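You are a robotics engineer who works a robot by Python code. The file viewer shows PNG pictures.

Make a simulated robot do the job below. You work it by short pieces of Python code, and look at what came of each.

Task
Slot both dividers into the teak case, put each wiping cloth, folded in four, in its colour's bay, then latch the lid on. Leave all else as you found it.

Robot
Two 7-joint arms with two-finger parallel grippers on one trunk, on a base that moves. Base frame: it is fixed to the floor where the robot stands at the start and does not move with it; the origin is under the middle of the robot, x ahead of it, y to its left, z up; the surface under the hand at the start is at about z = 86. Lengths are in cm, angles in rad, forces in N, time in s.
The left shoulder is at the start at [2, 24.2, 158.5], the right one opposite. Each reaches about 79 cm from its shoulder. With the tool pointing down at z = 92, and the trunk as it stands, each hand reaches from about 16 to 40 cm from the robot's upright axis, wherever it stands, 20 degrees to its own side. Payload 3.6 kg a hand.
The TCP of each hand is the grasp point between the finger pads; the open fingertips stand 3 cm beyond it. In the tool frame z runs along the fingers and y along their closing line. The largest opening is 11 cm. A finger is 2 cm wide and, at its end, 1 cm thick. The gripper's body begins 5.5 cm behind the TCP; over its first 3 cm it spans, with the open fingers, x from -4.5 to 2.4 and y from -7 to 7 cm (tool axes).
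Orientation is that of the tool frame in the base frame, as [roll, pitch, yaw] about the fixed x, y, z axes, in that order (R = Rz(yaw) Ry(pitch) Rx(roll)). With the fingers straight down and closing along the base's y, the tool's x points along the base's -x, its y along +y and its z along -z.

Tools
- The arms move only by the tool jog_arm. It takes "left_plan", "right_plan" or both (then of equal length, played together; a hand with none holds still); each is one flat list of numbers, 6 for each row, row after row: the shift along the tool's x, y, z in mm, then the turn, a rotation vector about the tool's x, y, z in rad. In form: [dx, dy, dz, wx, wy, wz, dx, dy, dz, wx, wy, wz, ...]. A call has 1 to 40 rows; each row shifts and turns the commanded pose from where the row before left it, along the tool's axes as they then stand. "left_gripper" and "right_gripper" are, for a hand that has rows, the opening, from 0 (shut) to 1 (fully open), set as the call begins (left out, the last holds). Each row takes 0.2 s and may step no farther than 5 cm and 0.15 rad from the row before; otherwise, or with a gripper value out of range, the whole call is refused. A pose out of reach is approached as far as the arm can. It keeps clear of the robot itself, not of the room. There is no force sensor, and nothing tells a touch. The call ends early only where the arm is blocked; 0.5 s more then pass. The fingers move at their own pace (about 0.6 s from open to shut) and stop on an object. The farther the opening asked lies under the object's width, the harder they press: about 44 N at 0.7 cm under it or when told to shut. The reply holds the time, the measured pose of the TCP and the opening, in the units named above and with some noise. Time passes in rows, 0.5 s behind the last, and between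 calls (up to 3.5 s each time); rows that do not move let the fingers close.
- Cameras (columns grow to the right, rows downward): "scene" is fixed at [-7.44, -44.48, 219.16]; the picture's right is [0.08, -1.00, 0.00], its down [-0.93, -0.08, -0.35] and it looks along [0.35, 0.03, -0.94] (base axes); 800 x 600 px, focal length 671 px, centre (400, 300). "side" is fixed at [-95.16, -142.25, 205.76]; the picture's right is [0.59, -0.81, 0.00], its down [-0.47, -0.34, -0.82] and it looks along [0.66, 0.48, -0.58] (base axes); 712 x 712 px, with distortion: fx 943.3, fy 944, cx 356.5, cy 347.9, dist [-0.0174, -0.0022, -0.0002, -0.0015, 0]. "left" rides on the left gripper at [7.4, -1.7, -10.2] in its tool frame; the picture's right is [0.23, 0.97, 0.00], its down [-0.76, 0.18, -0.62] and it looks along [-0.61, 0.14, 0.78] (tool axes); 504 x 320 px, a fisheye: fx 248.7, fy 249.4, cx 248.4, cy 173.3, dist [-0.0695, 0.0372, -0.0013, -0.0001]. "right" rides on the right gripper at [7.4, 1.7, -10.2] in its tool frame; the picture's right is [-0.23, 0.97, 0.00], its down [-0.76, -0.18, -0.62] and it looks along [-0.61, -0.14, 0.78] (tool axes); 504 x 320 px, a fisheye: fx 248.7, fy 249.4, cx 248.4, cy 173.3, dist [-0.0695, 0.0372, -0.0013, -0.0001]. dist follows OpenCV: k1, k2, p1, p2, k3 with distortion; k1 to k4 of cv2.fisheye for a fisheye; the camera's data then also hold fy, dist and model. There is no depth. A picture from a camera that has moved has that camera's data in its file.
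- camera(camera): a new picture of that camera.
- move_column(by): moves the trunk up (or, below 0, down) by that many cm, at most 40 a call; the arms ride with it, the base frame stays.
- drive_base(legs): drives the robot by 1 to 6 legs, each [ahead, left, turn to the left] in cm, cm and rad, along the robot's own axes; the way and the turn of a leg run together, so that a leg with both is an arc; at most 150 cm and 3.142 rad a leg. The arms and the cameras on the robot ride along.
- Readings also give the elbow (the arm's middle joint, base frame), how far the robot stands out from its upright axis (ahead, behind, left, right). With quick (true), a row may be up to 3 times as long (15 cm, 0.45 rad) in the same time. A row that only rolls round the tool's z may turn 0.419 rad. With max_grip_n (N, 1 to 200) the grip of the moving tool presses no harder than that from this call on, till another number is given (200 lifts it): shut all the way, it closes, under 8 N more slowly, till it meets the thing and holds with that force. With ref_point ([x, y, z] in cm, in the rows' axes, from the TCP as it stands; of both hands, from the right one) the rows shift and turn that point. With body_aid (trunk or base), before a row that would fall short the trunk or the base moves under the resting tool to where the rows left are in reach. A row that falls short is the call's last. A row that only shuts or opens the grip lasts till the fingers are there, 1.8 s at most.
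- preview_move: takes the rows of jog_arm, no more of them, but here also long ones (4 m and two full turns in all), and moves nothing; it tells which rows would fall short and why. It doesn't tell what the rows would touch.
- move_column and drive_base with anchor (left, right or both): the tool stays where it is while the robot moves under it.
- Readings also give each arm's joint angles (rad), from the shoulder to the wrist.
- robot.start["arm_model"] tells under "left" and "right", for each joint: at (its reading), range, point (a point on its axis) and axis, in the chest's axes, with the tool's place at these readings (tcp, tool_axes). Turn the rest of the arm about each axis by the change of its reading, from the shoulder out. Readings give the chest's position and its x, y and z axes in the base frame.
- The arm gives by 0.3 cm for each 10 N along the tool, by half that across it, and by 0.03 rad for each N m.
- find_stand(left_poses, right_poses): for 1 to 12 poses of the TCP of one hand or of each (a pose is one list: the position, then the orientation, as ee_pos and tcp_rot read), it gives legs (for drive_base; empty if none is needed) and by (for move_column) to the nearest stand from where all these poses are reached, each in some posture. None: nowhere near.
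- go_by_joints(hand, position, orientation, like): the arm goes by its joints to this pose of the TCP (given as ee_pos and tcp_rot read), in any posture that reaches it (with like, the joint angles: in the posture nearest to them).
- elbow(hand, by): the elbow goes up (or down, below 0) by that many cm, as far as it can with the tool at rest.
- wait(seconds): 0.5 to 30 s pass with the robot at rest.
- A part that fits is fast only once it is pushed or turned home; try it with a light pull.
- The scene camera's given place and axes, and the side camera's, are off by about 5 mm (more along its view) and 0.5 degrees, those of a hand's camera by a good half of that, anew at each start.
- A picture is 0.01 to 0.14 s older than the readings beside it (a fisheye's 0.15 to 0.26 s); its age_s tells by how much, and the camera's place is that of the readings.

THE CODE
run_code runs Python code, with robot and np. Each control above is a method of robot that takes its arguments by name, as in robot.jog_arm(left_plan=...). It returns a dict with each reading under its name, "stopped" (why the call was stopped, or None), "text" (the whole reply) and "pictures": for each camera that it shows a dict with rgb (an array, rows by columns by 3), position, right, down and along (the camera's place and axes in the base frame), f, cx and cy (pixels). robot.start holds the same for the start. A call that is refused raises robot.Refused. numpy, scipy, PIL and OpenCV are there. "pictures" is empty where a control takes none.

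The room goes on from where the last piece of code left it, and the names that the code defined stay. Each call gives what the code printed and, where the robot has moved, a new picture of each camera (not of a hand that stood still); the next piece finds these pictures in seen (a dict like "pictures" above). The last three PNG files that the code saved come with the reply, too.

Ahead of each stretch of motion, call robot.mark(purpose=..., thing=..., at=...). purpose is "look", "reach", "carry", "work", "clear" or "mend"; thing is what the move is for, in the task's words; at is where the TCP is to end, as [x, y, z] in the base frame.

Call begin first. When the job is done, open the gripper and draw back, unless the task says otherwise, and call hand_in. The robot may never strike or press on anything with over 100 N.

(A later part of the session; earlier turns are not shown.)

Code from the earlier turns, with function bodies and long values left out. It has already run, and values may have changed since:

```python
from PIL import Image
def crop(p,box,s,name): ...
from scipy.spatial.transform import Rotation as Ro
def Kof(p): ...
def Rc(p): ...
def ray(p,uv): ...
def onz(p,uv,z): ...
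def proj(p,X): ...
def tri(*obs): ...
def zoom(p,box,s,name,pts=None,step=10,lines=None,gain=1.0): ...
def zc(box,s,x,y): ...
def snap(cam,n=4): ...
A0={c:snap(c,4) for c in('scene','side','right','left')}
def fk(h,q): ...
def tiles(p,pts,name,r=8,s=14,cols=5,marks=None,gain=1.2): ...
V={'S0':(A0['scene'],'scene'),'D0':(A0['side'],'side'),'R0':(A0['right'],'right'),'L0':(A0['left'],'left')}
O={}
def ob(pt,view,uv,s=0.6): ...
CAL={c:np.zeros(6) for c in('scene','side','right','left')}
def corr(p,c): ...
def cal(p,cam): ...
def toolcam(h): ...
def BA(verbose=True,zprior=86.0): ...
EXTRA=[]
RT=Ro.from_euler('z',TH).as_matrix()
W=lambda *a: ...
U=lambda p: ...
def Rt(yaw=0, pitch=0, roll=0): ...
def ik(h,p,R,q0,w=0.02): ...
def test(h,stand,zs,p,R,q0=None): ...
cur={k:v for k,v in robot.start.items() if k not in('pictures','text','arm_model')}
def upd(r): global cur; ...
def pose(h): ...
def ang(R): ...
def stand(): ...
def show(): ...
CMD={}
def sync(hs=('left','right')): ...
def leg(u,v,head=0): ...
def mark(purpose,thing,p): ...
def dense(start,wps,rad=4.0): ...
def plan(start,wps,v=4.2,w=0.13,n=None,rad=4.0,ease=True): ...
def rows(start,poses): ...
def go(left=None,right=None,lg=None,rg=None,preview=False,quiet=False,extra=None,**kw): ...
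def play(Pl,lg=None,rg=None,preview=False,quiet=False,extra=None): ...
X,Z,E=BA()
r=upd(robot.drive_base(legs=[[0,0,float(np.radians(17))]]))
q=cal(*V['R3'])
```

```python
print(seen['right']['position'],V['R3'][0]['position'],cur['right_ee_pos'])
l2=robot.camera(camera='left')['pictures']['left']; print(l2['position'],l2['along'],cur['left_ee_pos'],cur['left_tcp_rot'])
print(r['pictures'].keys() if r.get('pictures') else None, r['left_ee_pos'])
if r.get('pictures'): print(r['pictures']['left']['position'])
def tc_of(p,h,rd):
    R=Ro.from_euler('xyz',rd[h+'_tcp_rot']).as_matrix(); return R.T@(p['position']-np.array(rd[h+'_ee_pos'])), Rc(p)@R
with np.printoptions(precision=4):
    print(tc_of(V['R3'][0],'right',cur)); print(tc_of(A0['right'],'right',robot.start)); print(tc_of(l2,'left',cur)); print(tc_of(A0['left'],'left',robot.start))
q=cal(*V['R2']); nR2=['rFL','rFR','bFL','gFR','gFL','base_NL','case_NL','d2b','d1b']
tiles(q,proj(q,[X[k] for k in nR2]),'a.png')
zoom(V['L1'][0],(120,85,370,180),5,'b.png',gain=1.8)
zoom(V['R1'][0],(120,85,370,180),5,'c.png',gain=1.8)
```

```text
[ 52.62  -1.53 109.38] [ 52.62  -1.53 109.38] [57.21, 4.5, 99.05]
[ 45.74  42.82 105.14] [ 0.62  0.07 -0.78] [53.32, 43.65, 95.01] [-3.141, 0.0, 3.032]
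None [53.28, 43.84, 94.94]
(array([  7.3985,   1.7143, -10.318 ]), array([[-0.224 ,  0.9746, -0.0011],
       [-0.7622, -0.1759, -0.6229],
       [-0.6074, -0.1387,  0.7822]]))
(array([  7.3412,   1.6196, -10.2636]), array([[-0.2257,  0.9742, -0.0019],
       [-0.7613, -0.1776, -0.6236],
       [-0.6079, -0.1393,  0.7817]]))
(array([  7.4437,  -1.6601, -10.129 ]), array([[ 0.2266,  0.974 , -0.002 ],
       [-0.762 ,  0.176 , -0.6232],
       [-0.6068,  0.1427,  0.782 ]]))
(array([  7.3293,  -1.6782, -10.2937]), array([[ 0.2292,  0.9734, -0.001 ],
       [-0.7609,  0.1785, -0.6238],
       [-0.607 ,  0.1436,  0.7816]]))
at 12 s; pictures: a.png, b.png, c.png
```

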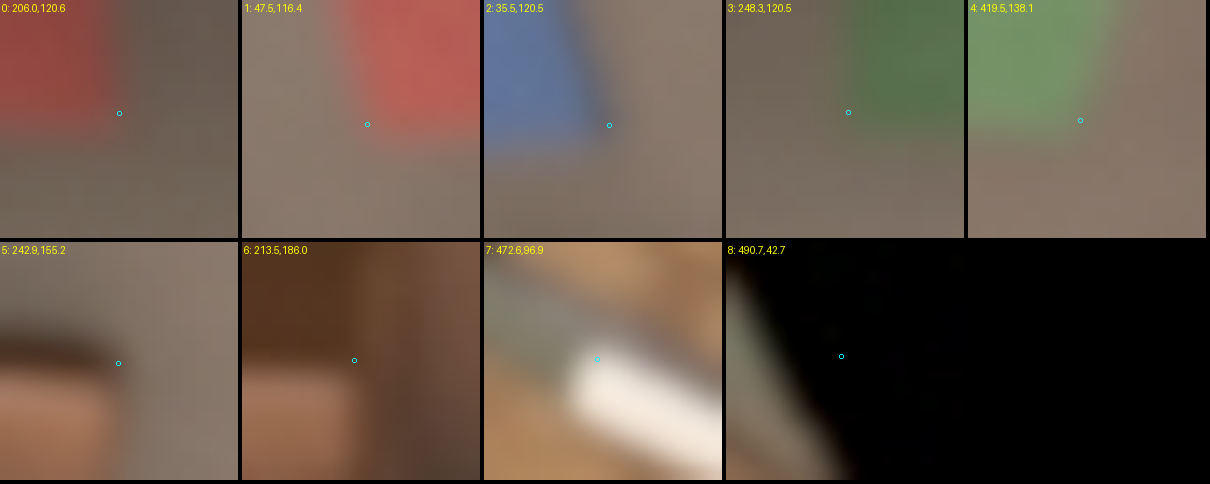

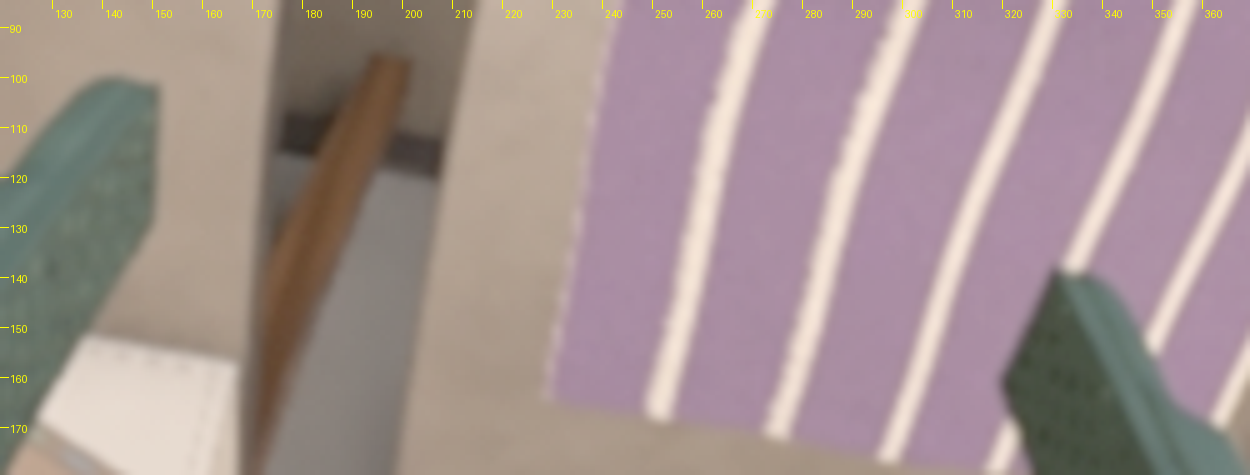

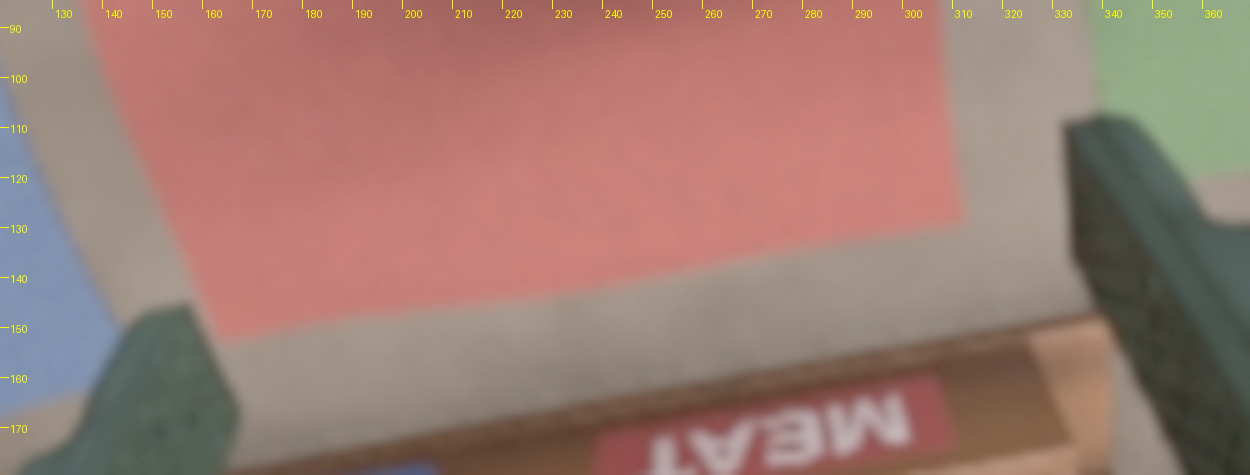

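```python
def mount(h):
    s=1 if h=='right' else -1
    r_=np.array([-s*.2264,.974,0]); a=np.array([-.6073,-s*.1412,.7818]); r_/=np.linalg.norm(r_); a-=r_*(a@r_); a/=np.linalg.norm(a)
    return np.array([7.39,s*1.68,-10.24]),np.array([r_,np.cross(a,r_),a])
MO={h:mount(h) for h in('left','right')}
def tpose(p,h):
    t,M=MO[h]; u_,_,vt=np.linalg.svd(Rc(p).T@M); R=u_@vt
    return U(np.array(p['position'])-R@t), RT.T@R
def tcam(h,c=None):
    q=dict(A0[h]); t,M=MO[h]; q['position']=t; q['right'],q['down'],q['along']=M; return corr(q,CAL[h] if c is None else c)
def exact(h): return tpose(robot.camera(camera=h)['pictures'][h],h)
FO={'right':[((1,-5.505),(157.6,144.8)),((-1,-5.505),(167.8,167.2)),((1,5.505),(331.7,108.4)),((-1,5.505),(333.7,135.5)),((1,-2.01),(206.7,132.5)),((-1,-2.01),(215.7,157)),((1,2.01),(275,117.3))],
    'left':[((1,-5.505),(151.5,101.5)),((-1,-5.505),(150.3,129.3)),((1,5.505),(330,137.9)),((-1,5.505),(319.7,160.8))]}
FG={}
def fing(C,P,Z):
    out=[]
    for h in FO:
        q=tcam(h,C[h]); out+=list(((proj(q,[[a*FG.get('a',1),b,FG.get('z',3)] for (a,b),uv in FO[h]])-np.array([uv for _,uv in FO[h]]))/.8).ravel())
    return out
EXTRA[:]=[fing]
for k,uv in dict(rFL=(205.7,122.3),rFR=(47.5,117.8),bFL=(35.9,121.8),gFR=(248,122.3),gFL=(419.5,139.3),base_NL=(242.9,156),case_NL=(213.4,186.6),d2b=(471.2,98.2)).items(): ob(k,'R2',uv,.6)
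b3=((100,0),4)
for k,uv in dict(gFL=zc(*b3,141,243),d1b=zc(*b3,882,85),d1a=zc(*b3,934,801),d2a=zc(*b3,661,848),d2b=zc(*b3,484,157)).items(): ob(k,'R3',uv,.7 if k!='d2b' else 2)
ob('gFR','S2',(346.4,251.5),2); 
X,Z,E=BA(); print(np.array(fing(CAL,0,0)).reshape(-1,2)*.8)
for k in['d1a','d1b','d2a','d2b','case_NL','case_NR','case_FL','case_FR']: print(k,U(X[k]))
print(E)
p,R=exact('right'); print(p,ang(R))
```

```text
S0 rms 0.19 []
D0 rms 0.2 []
R0 rms 0.35 []
L0 rms 0.25 []
R1 rms 0.24 []
L1 rms 0.32 []
R2 rms 0.25 []
S2 rms 1.2 [('gFR', array([ 1.7, -0. ]))]
R3 rms 0.87 [('d2b', array([-2.2, -1.2]))]
scene [ 0.23 -0.26 -0.74] [0.4  0.09 0.22]
side [ 0.2  -0.16 -0.34] [-0.1   0.14  0.13]
right [ 0.26 -0.2   0.15] [ 0.15  0.24 -0.12]
left [0.38 0.07 0.61] [-0.28  0.27  0.04]
{'base': np.float64(86.69), 'cloth': np.float64(85.92), 'div': np.float64(92.03), 'floor': np.float64(86.89), 'handle': np.float64(89.82), 'lid': np.float64(86.7), 'rim': np.float64(92.54), 'table': np.float64(85.64)}
[[-0.22 -0.87]
 [ 1.21  0.79]
 [-0.64 -0.2 ]
 [-0.95  1.26]
 [ 0.69 -0.98]
 [ 1.22  1.05]
 [-1.44  0.45]
 [ 0.11 -0.79]
 [ 0.17  0.64]
 [ 0.46 -1.1 ]
 [-0.91  1.16]]
d1a [44.18 37.71 92.04]
d1b [44.01 20.92 92.02]
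d2a [51.19 37.61 92.04]
d2b [51.02 20.81 92.02]
case_NL [65.65 -7.78 92.53]
case_NR [ 65.66 -58.88  92.53]
case_FL [84.53 -7.61 92.54]
case_FR [ 84.63 -58.78  92.54]
{'R0': array([ 0.02,  0.01,  0.01, -0.  ,  0.  ,  0.  ]), 'L0': array([-0.01, -0.01, -0.01,  0.  , -0.  ,  0.  ]), 'R1': array([-0.01,  0.01, -0.01, -0.  , -0.  , -0.  ]), 'L1': array([ 0.03,  0.02,  0.02, -0.  ,  0.  , -0.  ]), 'R2': array([ 0.04, -0.04, -0.03,  0.  ,  0.  ,  0.  ]), 'R3': array([-0.03, -0.08, -0.03,  0.  , -0.  , -0.  ])}
[50.63 26.88 99.12] [89.51 -0.14  0.02]
at 12 s; pictures: none, as the robot has not moved
```

```python
del O['gFR']['S2']
FG['a']=0.93
X,Z,E=BA(); print(np.array(fing(CAL,0,0)).reshape(-1,2)*.8)
for k in['d1a','d1b','d2a','d2b','case_NL','case_NR','case_FL','case_FR']: print(k,U(X[k]))
def onzU(p,uv,z): return U(onz(p,uv,z))
def projU(p,P): return proj(p,np.array(P,float)@RT.T)
q=cal(*V['R3'])
for uv in[(466,161),(502,152),(648,850),(675,847),(866,87),(898,84),(921,802),(948,800)]: print(onzU(q,zc(*b3,*uv),Z['div']))
zoom(q,(200,10,350,90),8,'a.png',gain=1.6)
```

```text
S0 rms 0.19 []
D0 rms 0.2 []
R0 rms 0.36 []
L0 rms 0.24 []
R1 rms 0.25 []
L1 rms 0.32 []
R2 rms 0.25 []
R3 rms 0.91 [('d2b', array([-2.3, -1.2]))]
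scene [ 0.23 -0.27 -0.72] [0.4  0.09 0.21]
side [ 0.21 -0.15 -0.34] [-0.1   0.14  0.14]
right [ 0.26 -0.18  0.19] [ 0.2   0.25 -0.11]
left [0.37 0.08 0.64] [-0.26  0.29  0.04]
{'base': np.float64(86.65), 'cloth': np.float64(85.89), 'div': np.float64(92.0), 'floor': np.float64(86.84), 'handle': np.float64(89.78), 'lid': np.float64(86.66), 'rim': np.float64(92.5), 'table': np.float64(85.6)}
[[-0.07 -0.15]
 [ 0.57 -0.1 ]
 [-0.39  0.55]
 [-0.82  0.11]
 [ 0.88 -0.22]
 [ 0.77  0.04]
 [-1.21  1.23]
 [-0.07  0.15]
 [ 0.07 -0.4 ]
 [ 0.25 -0.23]
 [-0.34  0.31]]
d1a [44.19 37.72 92.01]
d1b [44.02 20.94 91.99]
d2a [51.2  37.62 92.  ]
d2b [51.04 20.82 91.99]
case_NL [65.66 -7.78 92.5 ]
case_NR [ 65.68 -58.88  92.5 ]
case_FL [84.55 -7.6  92.5 ]
case_FR [ 84.64 -58.78  92.5 ]
[51.2  21.07 92.  ]
[50.57 21.08 92.  ]
[51.57 37.85 92.  ]
[50.89 37.91 92.  ]
[44.27 21.08 92.  ]
[43.69 21.08 92.  ]
[44.51 37.95 92.  ]
[43.78 38.08 92.  ]
at 12 s; pictures: a.png
```

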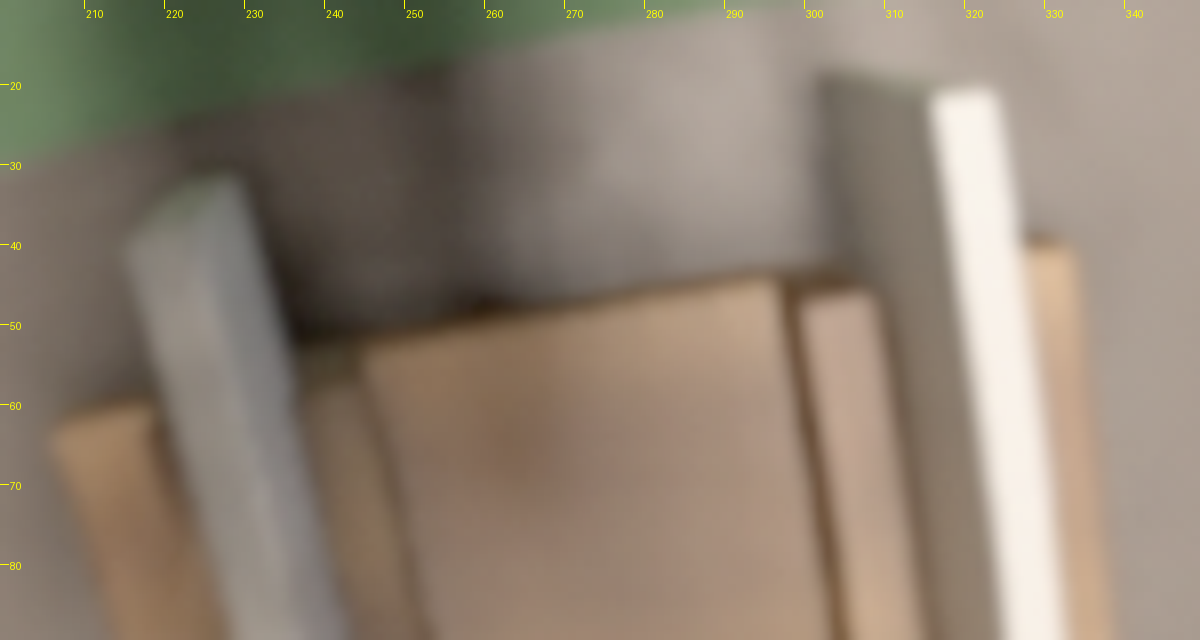

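```python
def resync(hs=('left','right')):
    for h in hs: CMD[h]=exact(h)
def grip(lg=None,rg=None,n=1,**extra):
    Pl={h:[CMD[h]]*n for h,g in(('left',lg),('right',rg)) if g is not None}
    return play(Pl,lg,rg,extra=extra)
def ex(h):
    p,R=exact(h); print(h,'exact',p,ang(R),'vs cmd',p-CMD[h][0]); return p,R
resync()
go(right=[((51.08,27.3,92.5),Rt(89.4))],v=2.5); ex('right')
V['R4']=(snap('right'),'right')
grip(rg=0); ex('right')
V['R5']=(snap('right'),'right')
im=Image.new('RGB',(1200,900)); im.paste(zoom(V['R4'][0],(170,0,320,225),4,None,gain=1.5),(0,0)); im.paste(zoom(V['R5'][0],(170,0,320,225),4,None,gain=1.5),(600,0)); im.save('a.png')
```

```text
right at [51.13 27.08 92.41] [89.37 -0.06  0.03] err [ 0.05 -0.22 -0.09] w 4.02
right exact [51.18 27.16 92.38] [89.35 -0.17 -0.04] vs cmd [ 0.1  -0.14 -0.12]
right at [51.15 27.11 92.36] [89.37 -0.06  0.03] err [ 0.07 -0.19 -0.14] w 0.53
right exact [51.2  27.2  92.34] [89.36 -0.18 -0.02] vs cmd [ 0.12 -0.1  -0.16]
at 14 s; pictures: scene, right, side, a.png
```

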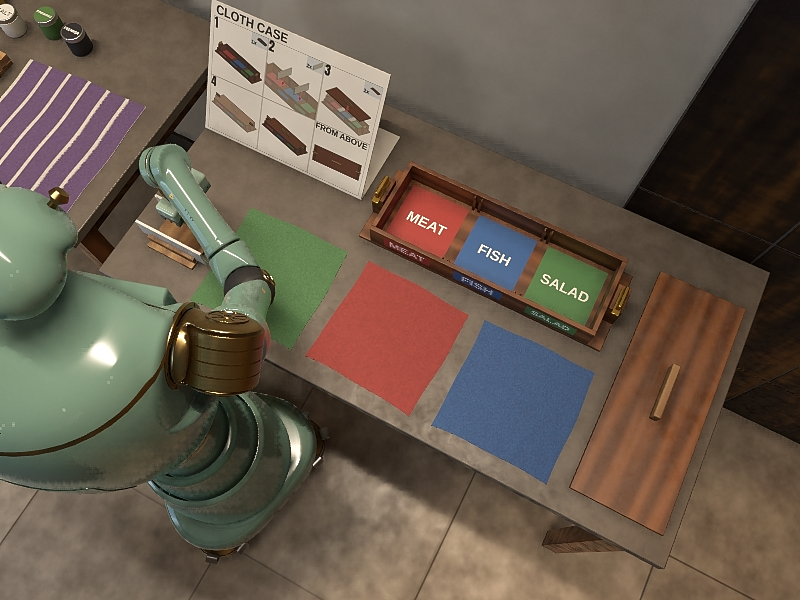

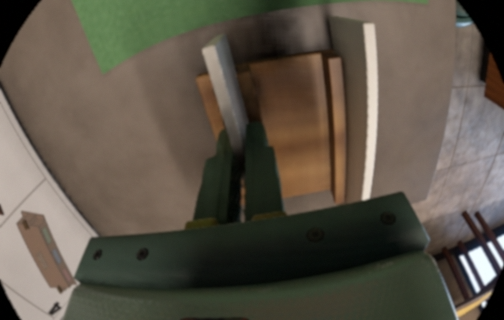

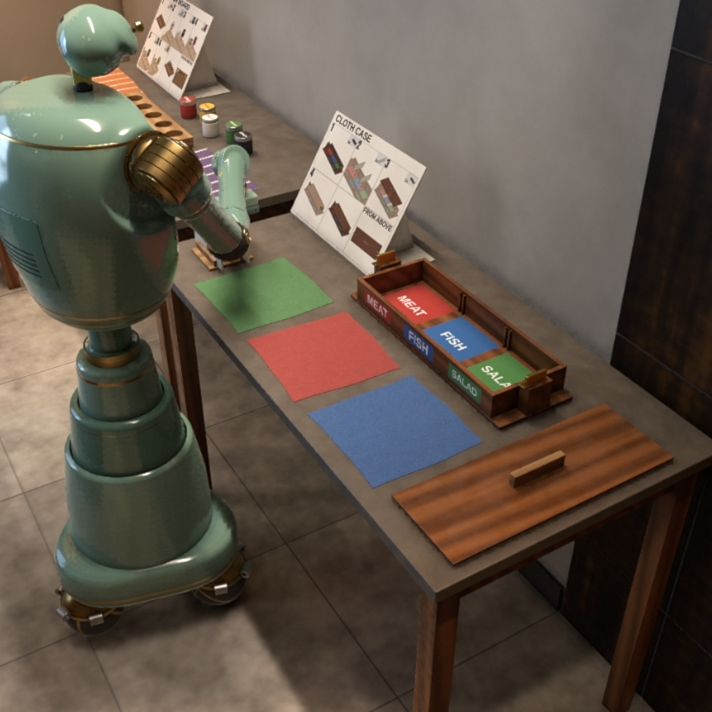

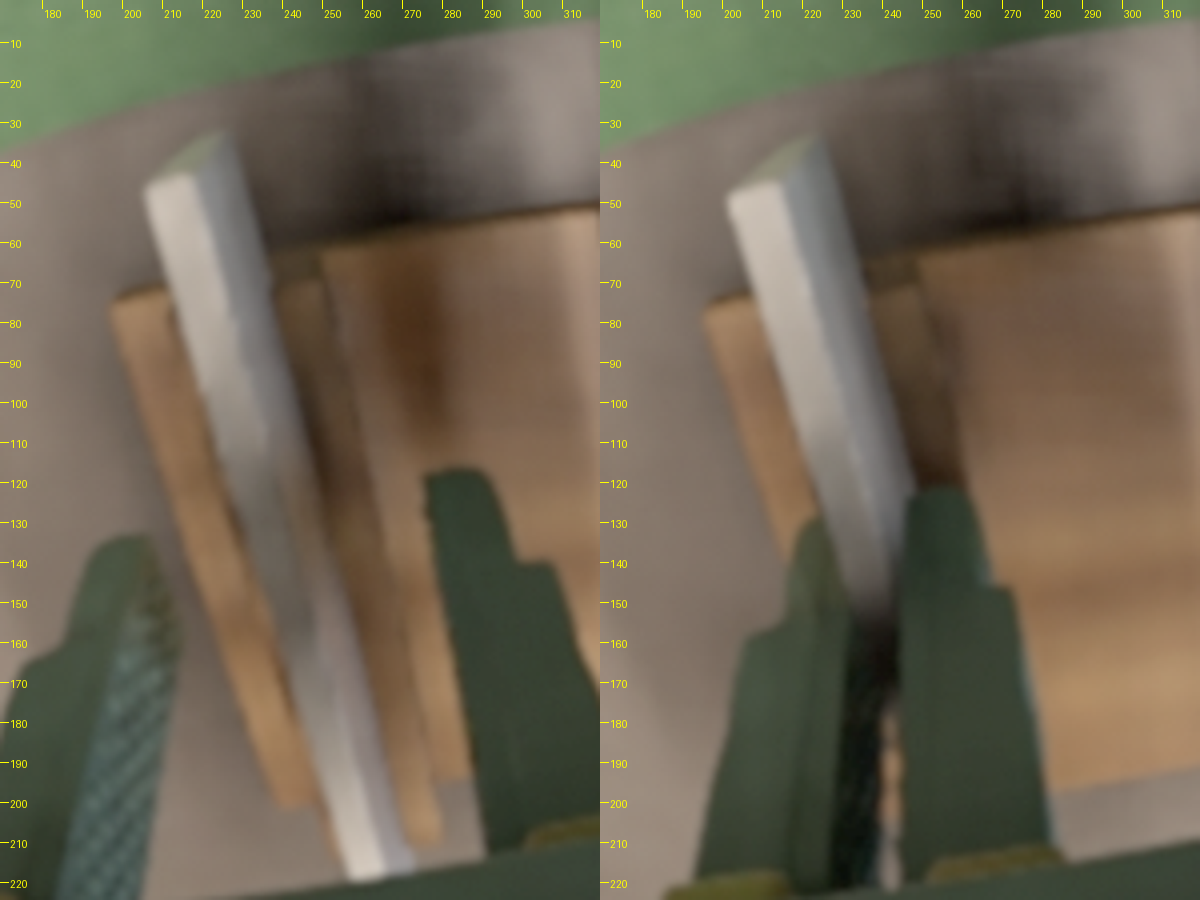

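```python
CMD['right']=(np.array([51.2,27.18,92.37]),CMD['right'][1])
def rel(a,l,z):
    c,hd=stand(); b=U(np.r_[cur['robot x, y, heading'][:2],0]); return np.r_[b[:2]+Ro.from_euler('z',hd).as_matrix()[:2,:2]@[a,l],z]
print(rel(39,-15,100))
mark('carry','divider',(72.7,-41.8,92.7))
rw=[((51.2,27.18,100),None,2),(rel(39,-15,100.5),Rt(17))]
lw=[((35,55,100.5),Rt(-10)),((44.08,31.4,99),Rt(-90.5))]
go(right=rw,left=lw,preview=True)
pr=plan(CMD['right'],rw,n=17); pl=plan(CMD['left'],lw,n=17)
for a,b in zip(pr,pl): print(a[0],ang(a[1])[0].round(),b[0],ang(b[1])[0].round(),np.linalg.norm(a[0]-b[0]).round(1))
```

```text
[ 53.37   9.61 100.  ]
16 rows: every row is in reach
[51.2  27.18 93.87] 89.0 [31.91 60.5  95.59] 14.0 38.5
[51.2  27.18 96.88] 89.0 [32.79 58.95 96.98] 7.0 36.7
[51.27 26.63 99.57] 89.0 [33.66 57.39 98.35] 0.0 35.5
[ 51.38  25.74 100.  ] 84.0 [34.52 55.72 99.43] -6.0 34.4
[ 51.53  24.49 100.08] 78.0 [ 35.33  53.95 100.06] -13.0 33.6
[ 51.69  23.19 100.11] 73.0 [ 36.11  52.1  100.28] -20.0 32.8
[ 51.85  21.9  100.15] 68.0 [ 36.87  50.14 100.19] -27.0 32.0
[ 52.01  20.61 100.19] 62.0 [ 37.63  48.17 100.07] -33.0 31.1
[ 52.17  19.31 100.22] 57.0 [38.39 46.2  99.94] -40.0 30.2
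[ 52.33  18.02 100.26] 52.0 [39.15 44.22 99.82] -47.0 29.3
[ 52.49  16.73 100.3 ] 46.0 [39.9  42.25 99.69] -53.0 28.5
[ 52.65  15.43 100.33] 41.0 [40.66 40.28 99.56] -60.0 27.6
[ 52.81  14.14 100.37] 36.0 [41.42 38.31 99.44] -67.0 26.7
[ 52.97  12.85 100.41] 30.0 [42.18 36.33 99.31] -74.0 25.9
[ 53.13  11.55 100.44] 25.0 [42.94 34.36 99.19] -80.0 25.0
[ 53.29  10.26 100.48] 20.0 [43.7  32.39 99.06] -87.0 24.2
[ 53.37   9.61 100.5 ] 17.0 [44.08 31.4  99.  ] -90.0 23.7
at 14 s; pictures: scene, side
```

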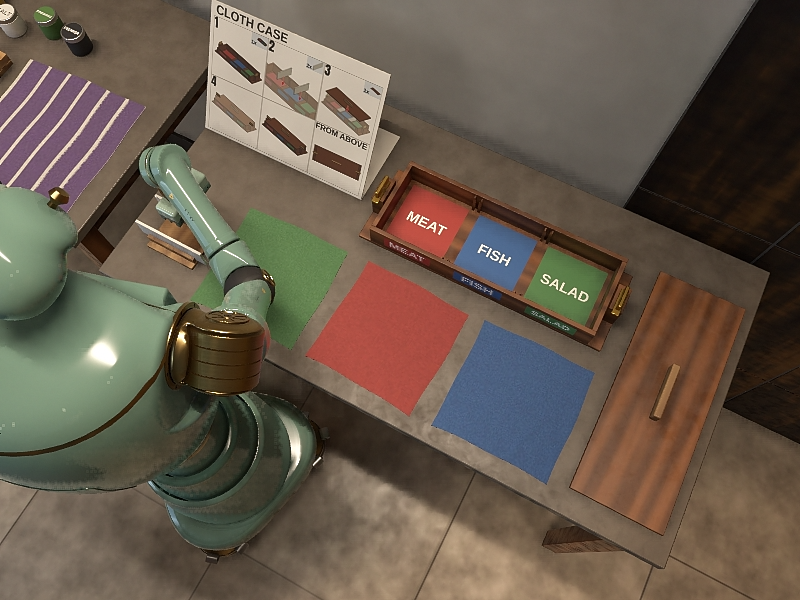

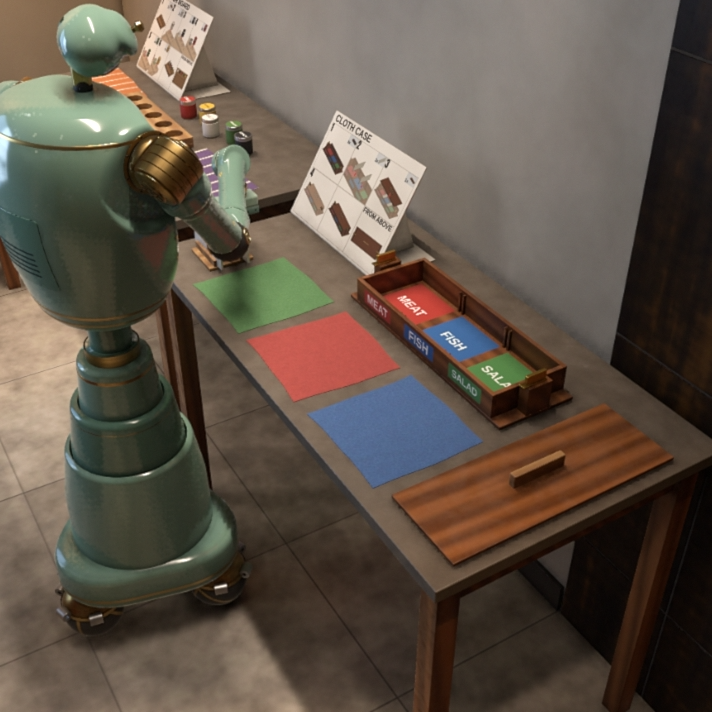

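```python
go(right=rw,left=lw,lg=4.0); ex('left'); ex('right')
V['L2']=(snap('left'),'left'); V['R6']=(snap('right'),'right')
q=cal(*V['L2'])
zoom(q,(100,0,400,240),4,'a.png',pts=proj(q,[X[k] for k in('d1a','d1b','gFL','gNL')]),step=20,gain=1.3)
```

```text
left at [44.08 31.42 99.32] [-90.61   0.06   0.09] err [-0.    0.02  0.32] w 4.02
right at [ 53.49   9.46 100.48] [16.88 -0.06 -0.21] err [ 0.12 -0.16 -0.02] w 0.53
left exact [44.16 31.34 99.23] [-90.6    0.02   0.11] vs cmd [ 0.08 -0.06  0.23]
right exact [ 53.35   9.34 100.46] [16.8  -0.04 -0.26] vs cmd [-0.02 -0.27 -0.04]
at 17 s; pictures: scene, right, left, side, a.png
```

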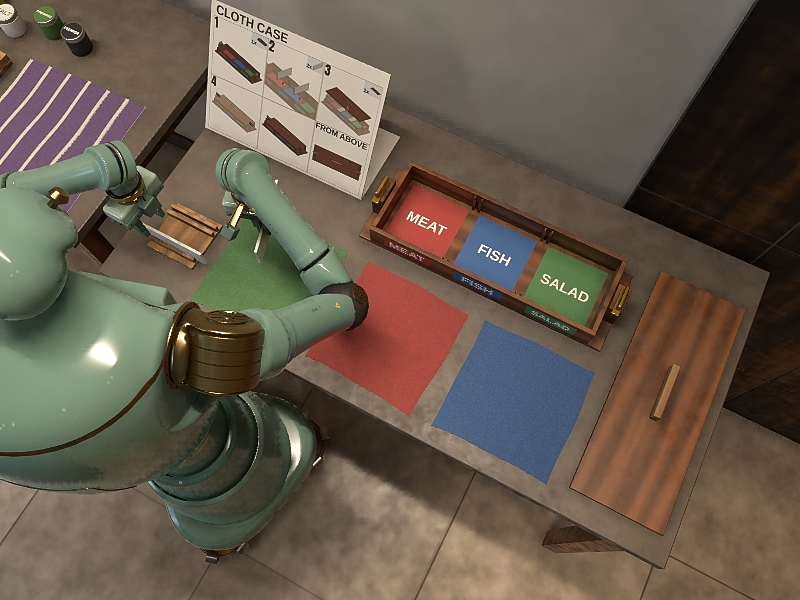

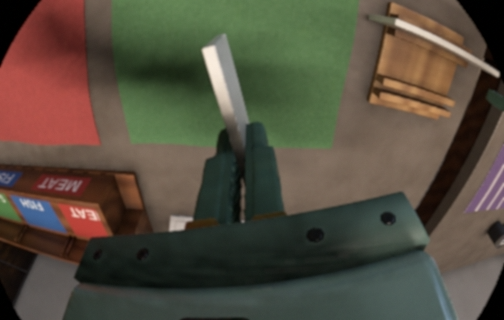

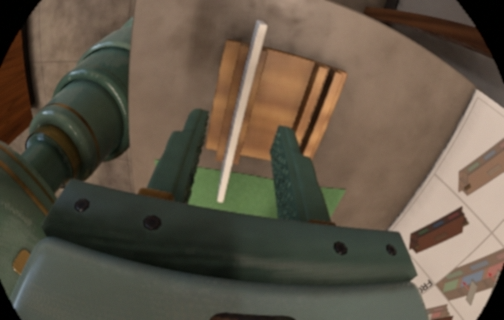

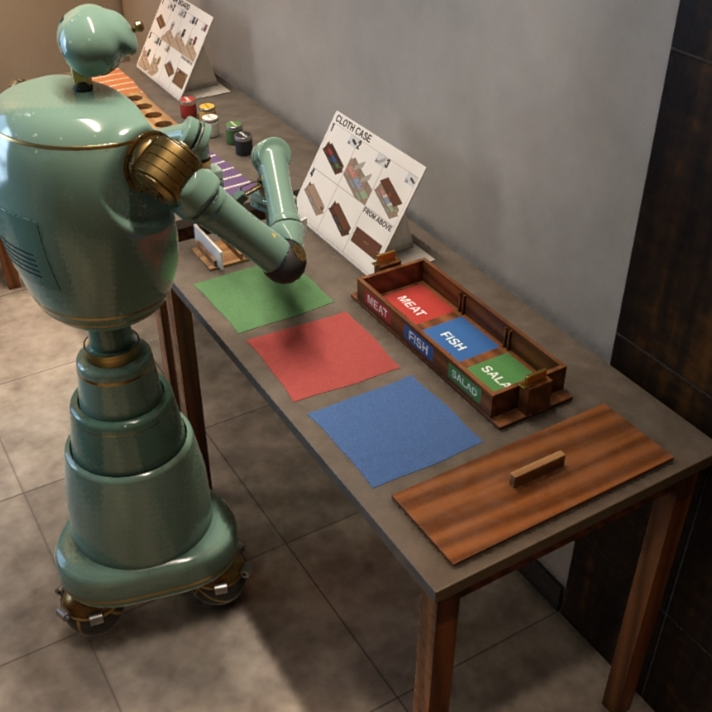

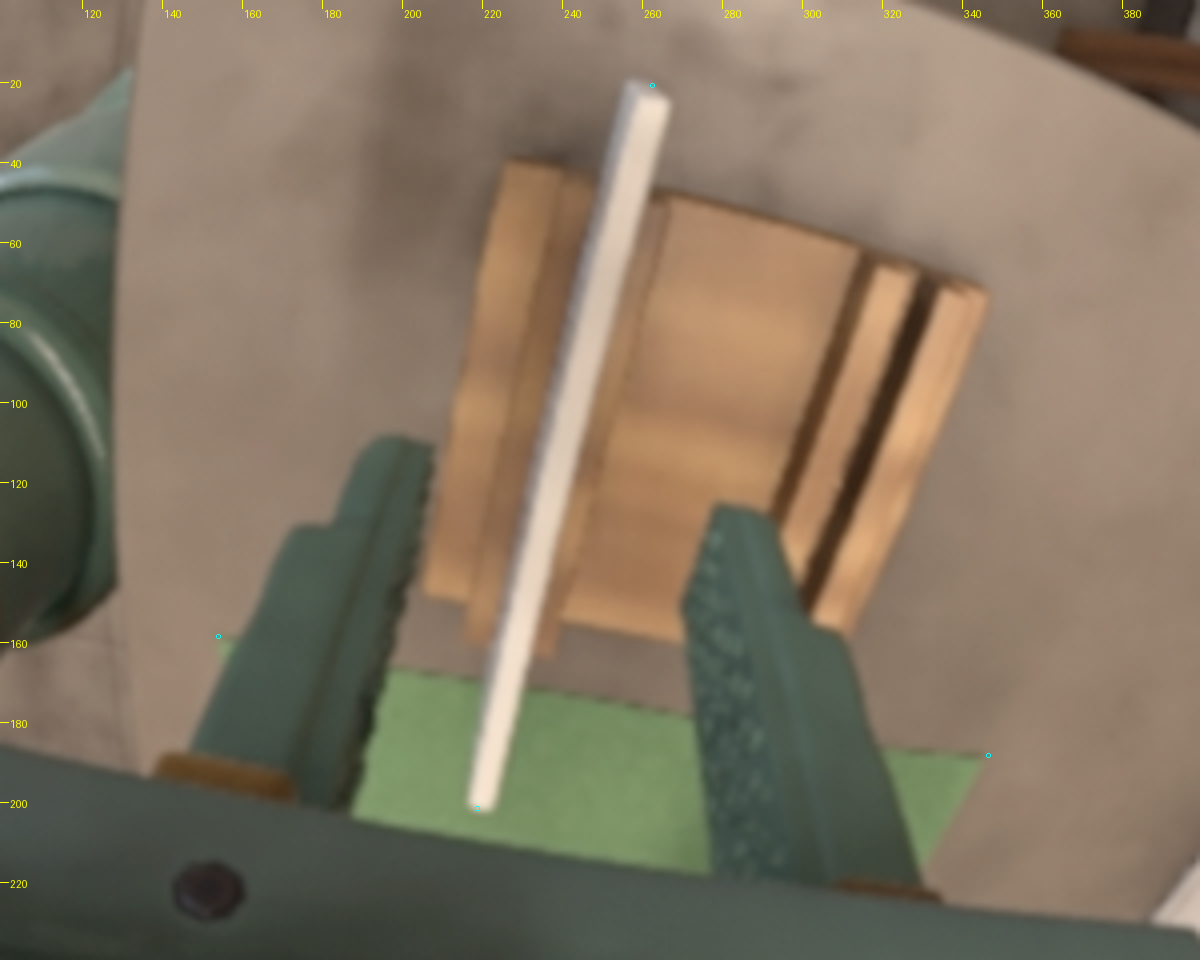

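```python
q=cal(*V['L2'])
e1=onzU(q,zc(*b3,653,95),Z['div']); e2=onzU(q,zc(*b3,482,811),Z['div']); print(e1,e2,np.degrees(np.arctan2(e1[0]-e2[0],e1[1]-e2[1])))
c=(e1+e2)/2; uu=np.interp(31.3,[e2[1],e1[1]],[e2[0],e1[0]])
mark('reach','divider',(uu,31.3,92.4))
go(left=[((uu-.03,c[1]+2.05,92.25),Rt(-90.6))],v=2.5); ex('left')
V['L3']=(snap('left'),'left')
grip(lg=0); ex('left')
V['L4']=(snap('left'),'left')
im=Image.new('RGB',(1200,900)); im.paste(zoom(V['L3'][0],(170,0,320,225),4,None,gain=1.5),(0,0)); im.paste(zoom(V['L4'][0],(170,0,320,225),4,None,gain=1.5),(600,0)); im.save('a.png')
```

```text
[44.23 37.56 92.  ] [44.15 20.87 92.  ] 0.2785660679705875
left at [44.32 31.2  92.58] [-90.49   0.17   0.09] err [ 0.16 -0.07  0.33] w 4.02
left exact [44.25 31.08 92.48] [-90.55   0.16   0.04] vs cmd [ 0.08 -0.19  0.23]
left at [44.44 31.08 92.63] [-90.49   0.17   0.09] err [ 0.28 -0.19  0.38] w 0.51
left exact [44.28 31.08 92.54] [-90.57   0.24   0.08] vs cmd [ 0.11 -0.19  0.29]
at 20 s; pictures: scene, left, side, a.png
```

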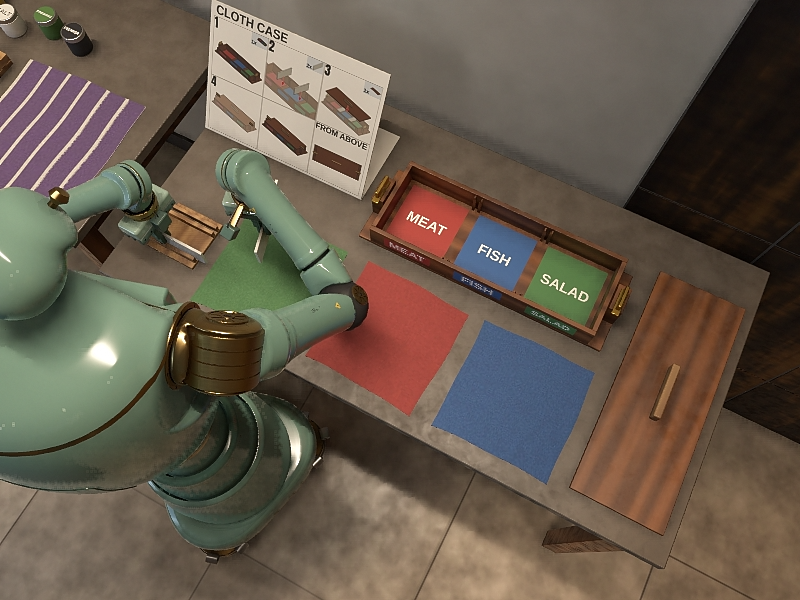

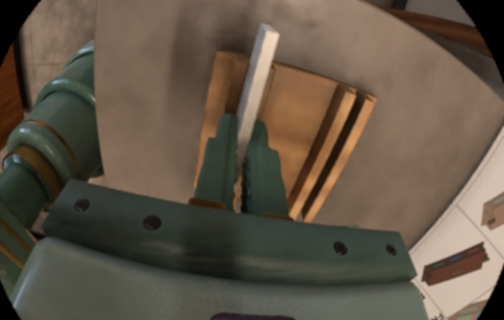

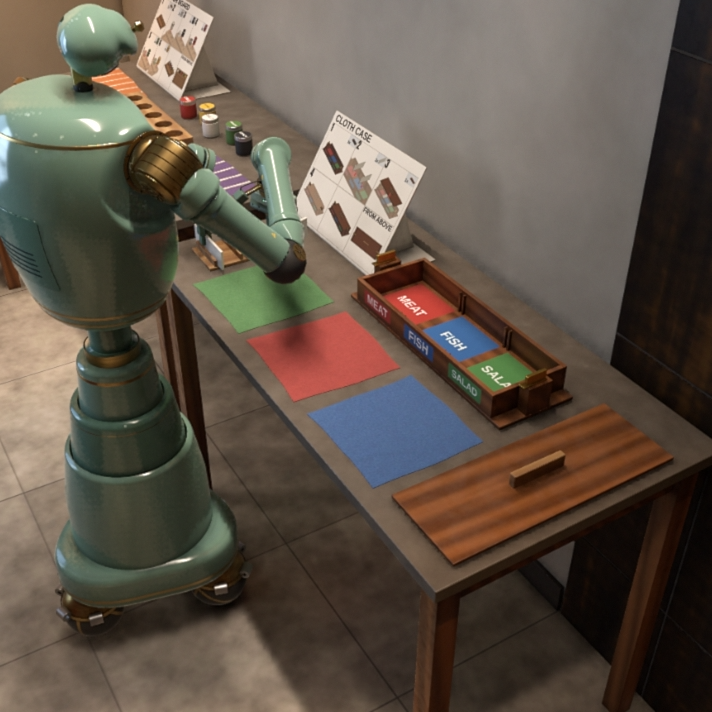

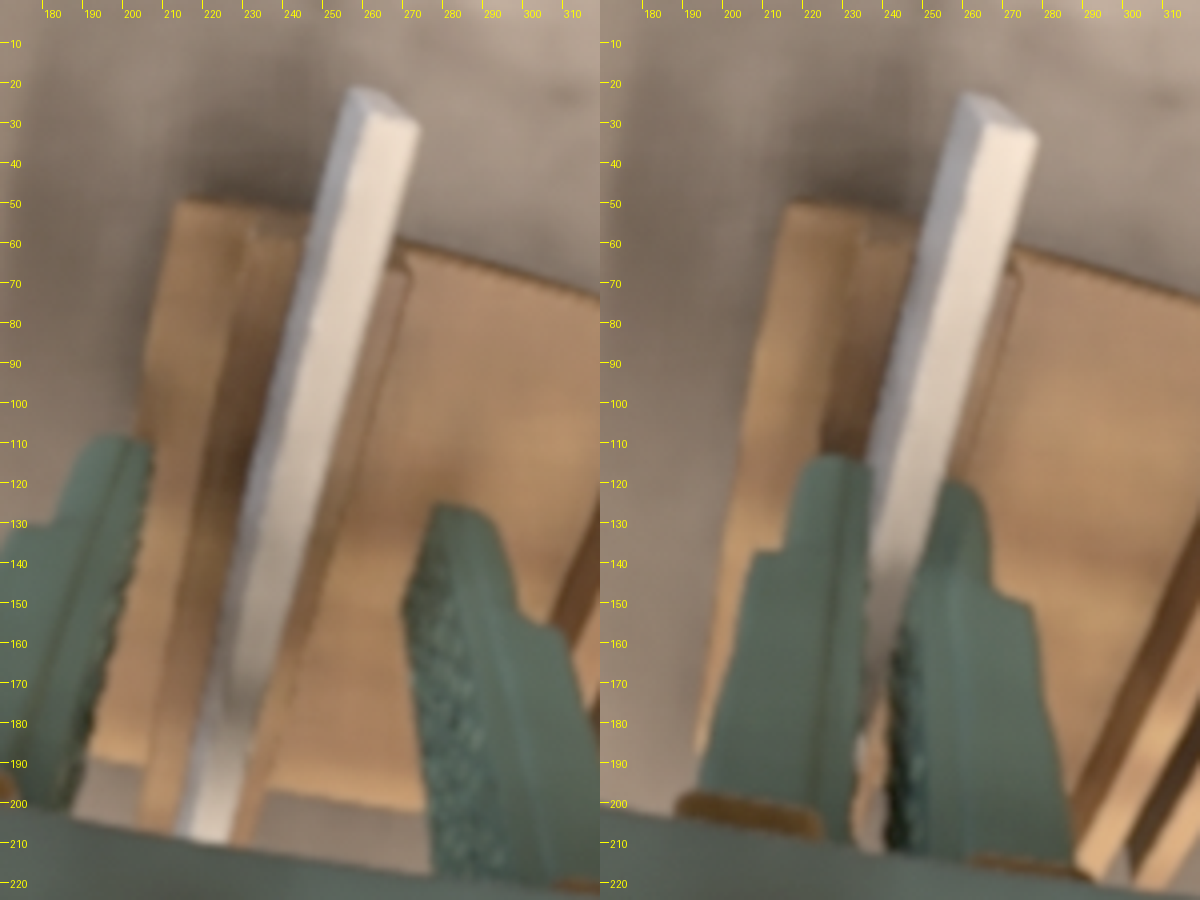

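```python
def bstand(): 
    c,hd=stand(); return U(np.r_[cur['robot x, y, heading'][:2],0])[:2],hd
def leg(u,v,head=0):
    c,a=bstand(); d=Ro.from_euler('z',-a).as_matrix()[:2,:2]@(np.array([u,v])-c[:2]); t=np.radians(head)-a
    if abs(t)>1e-4:
        Vm=np.array([[np.sin(t),-(1-np.cos(t))],[1-np.cos(t),np.sin(t)]])/t; d=np.linalg.solve(Vm,d)
    return [float(d[0]),float(d[1]),float(t)]
def drive(u,v,head=0,**kw):
    r=upd(robot.drive_base(legs=[leg(u,v,head)],**kw)); show(); print('base',bstand()[0]); resync(); return r
mark('carry','divider',(72.7,-25.2,92.7))
p=CMD['left'][0]
lw=[((p[0],p[1],100),None,2),(rel(39,15,100.3),Rt(17))]
go(left=lw,w=.15*.95)
r=drive(18.5,-32)
V['R7']=(snap('right'),'right'); V['L5']=(snap('left'),'left')
```

```text
left at [ 44.66  38.38 100.49] [16.77 -0.    0.21] err [0.12 0.09 0.19] w 0.51
left [ 57.62 -18.03 100.44] [-0.65  0.17  0.21] w 0.51 q [ 1.02  0.67 -1.2   2.    1.85 -2.13  1.94] elb [ 44.95   7.88 116.36]
right [ 57.44 -48.24 100.53] [-0.59 -0.06 -0.09] w 0.53 q [ 0.65  0.43 -0.73  1.99  2.62  2.88  2.8 ] elb [ 40.68 -68.49 107.81]
chest [ 20.87 -33.17 130.68] head -0.41 t 26.9
base [ 18.59 -33.04]
at 27 s; pictures: scene, right, left, side
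```

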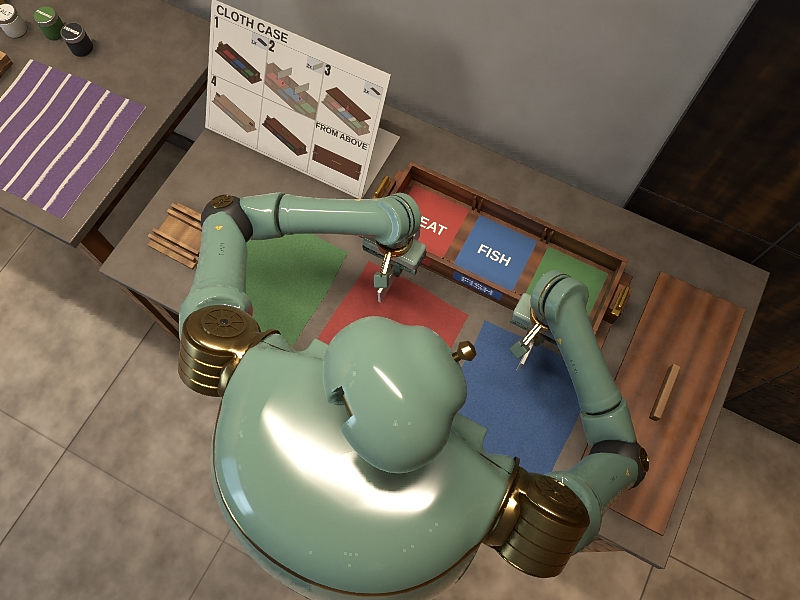

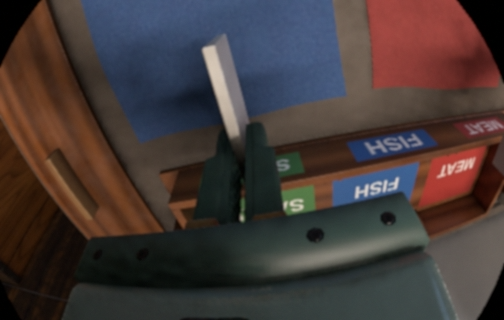

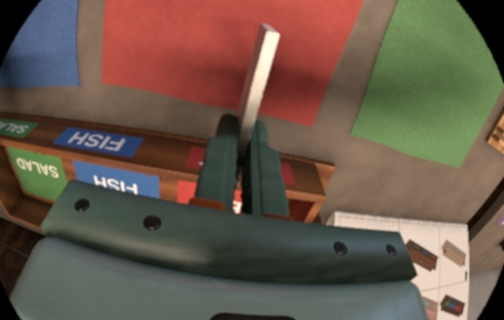

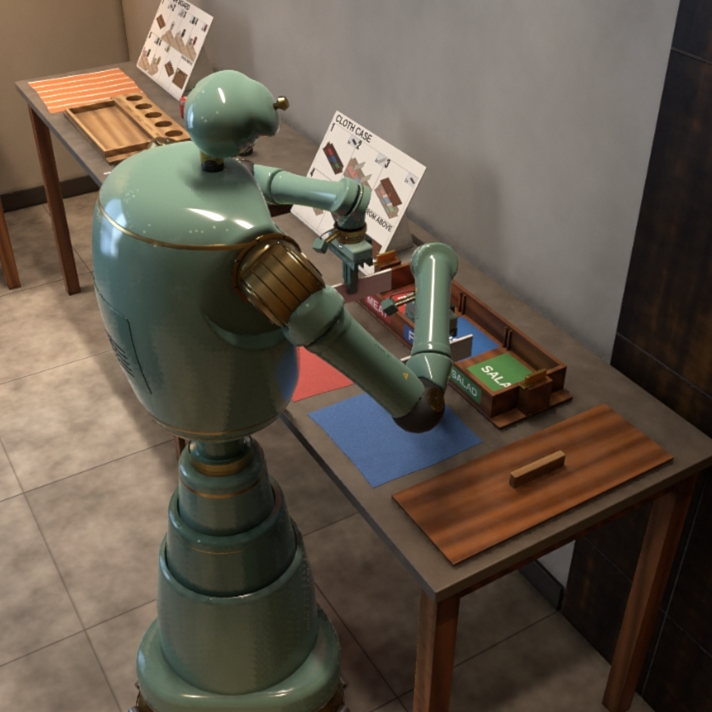

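```python
q=cal(*V['R7']); n1=['bFR','bFL','rFR','base_NR','case_NR','case_NL','base_NL','red_FR','floor_FL','h1']
tiles(q,proj(q,[X[k] for k in n1]),'a.png')
q=cal(*V['L5']); n2=['bFL','rFR','rFL','gFR','gFL','base_NL','case_NL','case_NR','green_FL']
tiles(q,proj(q,[X[k] for k in n2]),'b.png')
im=Image.new('RGB',(1200,720)); im.paste(zoom(V['R7'][0],(190,20,240,80),12,None,gain=1.2),(0,0)); im.paste(zoom(V['L5'][0],(240,10,290,70),12,None,gain=1.2),(600,0)); im.save('c.png')
```

```text
at 27 s; pictures: a.png, b.png, c.png
```

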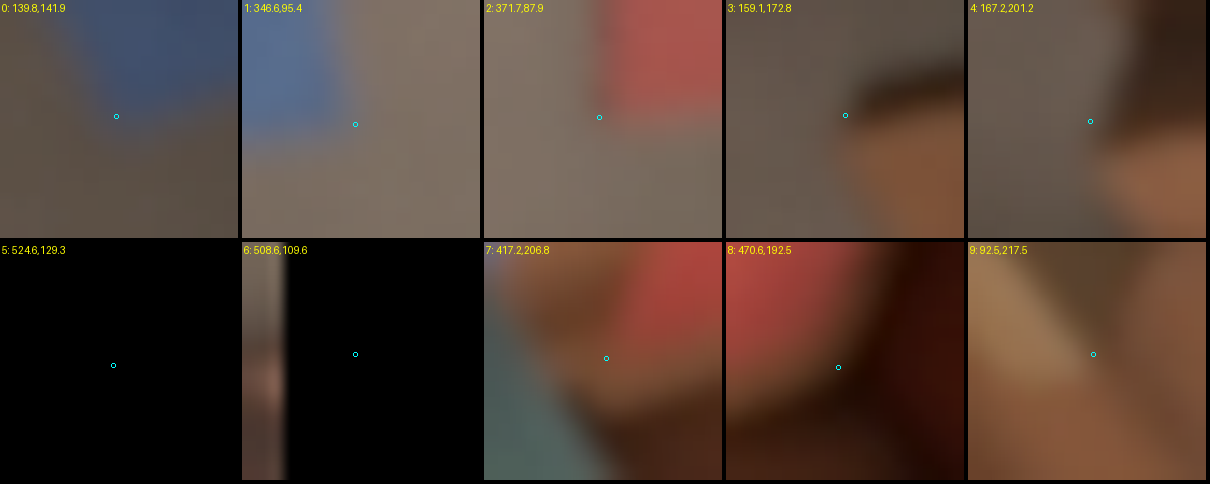

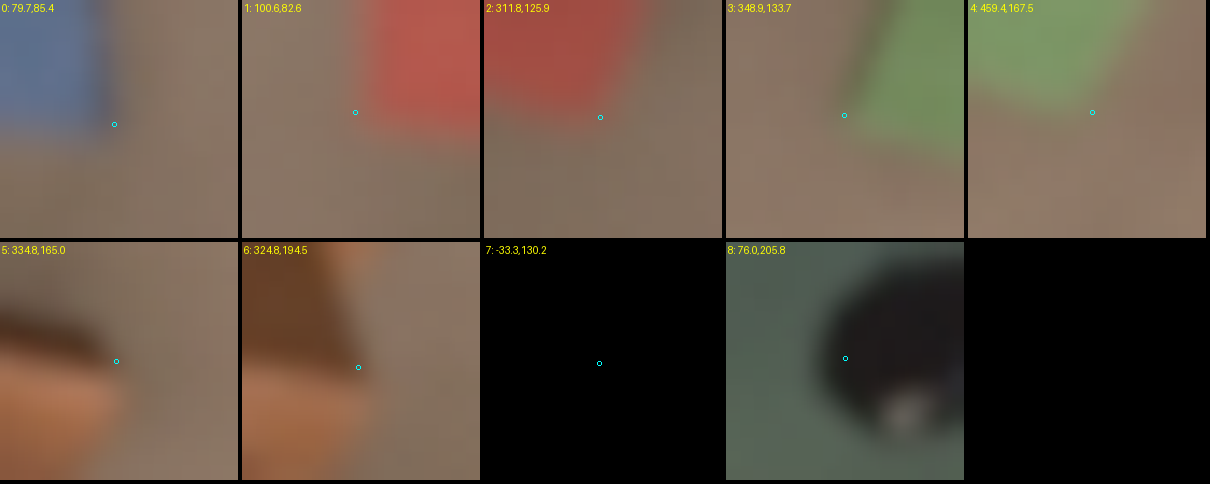

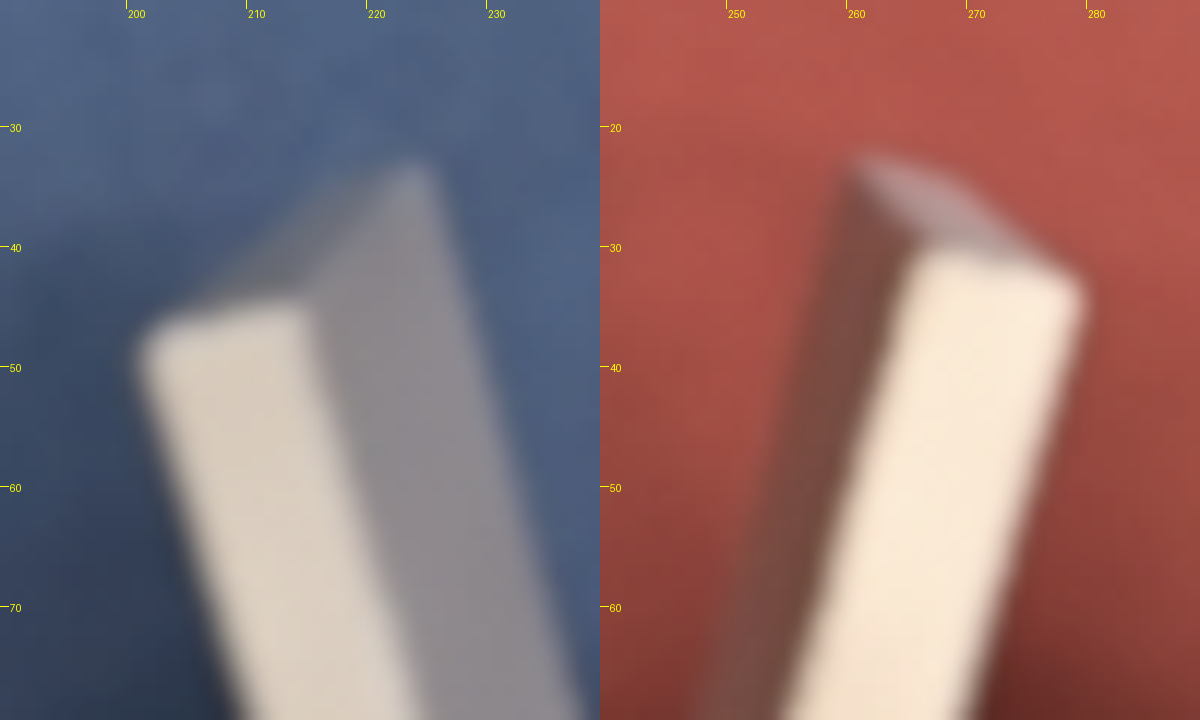

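```python
for k,uv in dict(bFR=(139.3,143.3),bFL=(346.6,95.8),rFR=(372.2,88.9),base_NR=(158.3,174.2),case_NR=(167.2,203.5),red_FR=(416.9,206.4)).items(): ob(k,'R7',uv,.6)
for k,uv in dict(bFL=(79.7,86.4),rFR=(101,83.7),rFL=(311.5,126.3),gFR=(348.8,134.8),gFL=(458.4,167.7),base_NL=(335.8,166.4),case_NL=(326,195.6)).items(): ob(k,'L5',uv,.6)
for k,uv in dict(gFL=zc(*b3,990,756),gNL=zc(*b3,218,635)).items(): ob(k,'L2',uv,.8)
O['d2b'].pop('R3',None)
FO['left']+= [((1,-2.01),(207.7,110.8)),((1,2.01),(278,124.8)),((-1,2.01),(269.6,150.7))]
X,Z,E=BA()
for k in['case_NL','case_NR','case_FL','case_FR','red_FR','blue_FL','blue_FR','green_FL']: print(k,U(X[k]))
def onplane(p,uv,ax,val):
    d=ray(p,uv)[0]; o=p['position']; return o+d*(val-o[ax])/d[ax]
zr=92.38-Z['div']; zl=92.5-Z['div']
print('right',[onplane(tcam('right'),uv,2,zr) for uv in[(200.7,47.3),(214.8,44)]],onplane(tcam('right'),(225.3,32.3),1,.3),onplane(tcam('right'),(225.3,32.3),2,zr+5.4))
print('left',[onplane(tcam('left'),uv,2,zl) for uv in[(265.9,29.5),(280.3,32.8)]],onplane(tcam('left'),(260.3,21.7),1,-.3),onplane(tcam('left'),(260.3,21.7),2,zl+5.4))
```

```text
S0 rms 0.2 []
D0 rms 0.21 []
R0 rms 0.35 []
L0 rms 0.25 []
R1 rms 0.26 []
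L1 rms 0.34 []
R2 rms 0.28 []
R3 rms 0.55 [('gFL', array([-1.3, -0.4]))]
L2 rms 0.17 []
R7 rms 0.28 []
L5 rms 0.35 []
scene [ 0.17 -0.35 -0.82] [0.39 0.13 0.15]
side [ 0.33 -0.19 -0.51] [-0.11  0.12  0.07]
right [ 0.25 -0.21  0.21] [ 0.1   0.3  -0.12]
left [0.35 0.07 0.66] [-0.23  0.33  0.02]
{'base': np.float64(86.75), 'cloth': np.float64(85.88), 'div': np.float64(92.01), 'floor': np.float64(86.85), 'handle': np.float64(89.83), 'lid': np.float64(86.7), 'rim': np.float64(92.59), 'table': np.float64(85.61)}
case_NL [65.66 -7.74 92.58]
case_NR [ 65.82 -58.89  92.59]
case_FL [84.59 -7.58 92.59]
case_FR [ 84.76 -58.77  92.58]
red_FR [ 82.68 -23.55  86.85]
blue_FL [ 82.74 -26.2   86.85]
blue_FR [ 82.74 -40.15  86.85]
green_FL [ 82.81 -42.8   86.86]
right [array([ 6.27, -0.31,  0.37]), array([6.24, 0.3 , 0.37])] [6.26 0.3  5.44] [6.24 0.27 5.77]
left [array([ 6.31, -0.3 ,  0.49]), array([6.32, 0.3 , 0.49])] [ 6.38 -0.3   5.21] [ 6.35 -0.26  5.89]
at 27 s; pictures: none, as the robot has not moved
```

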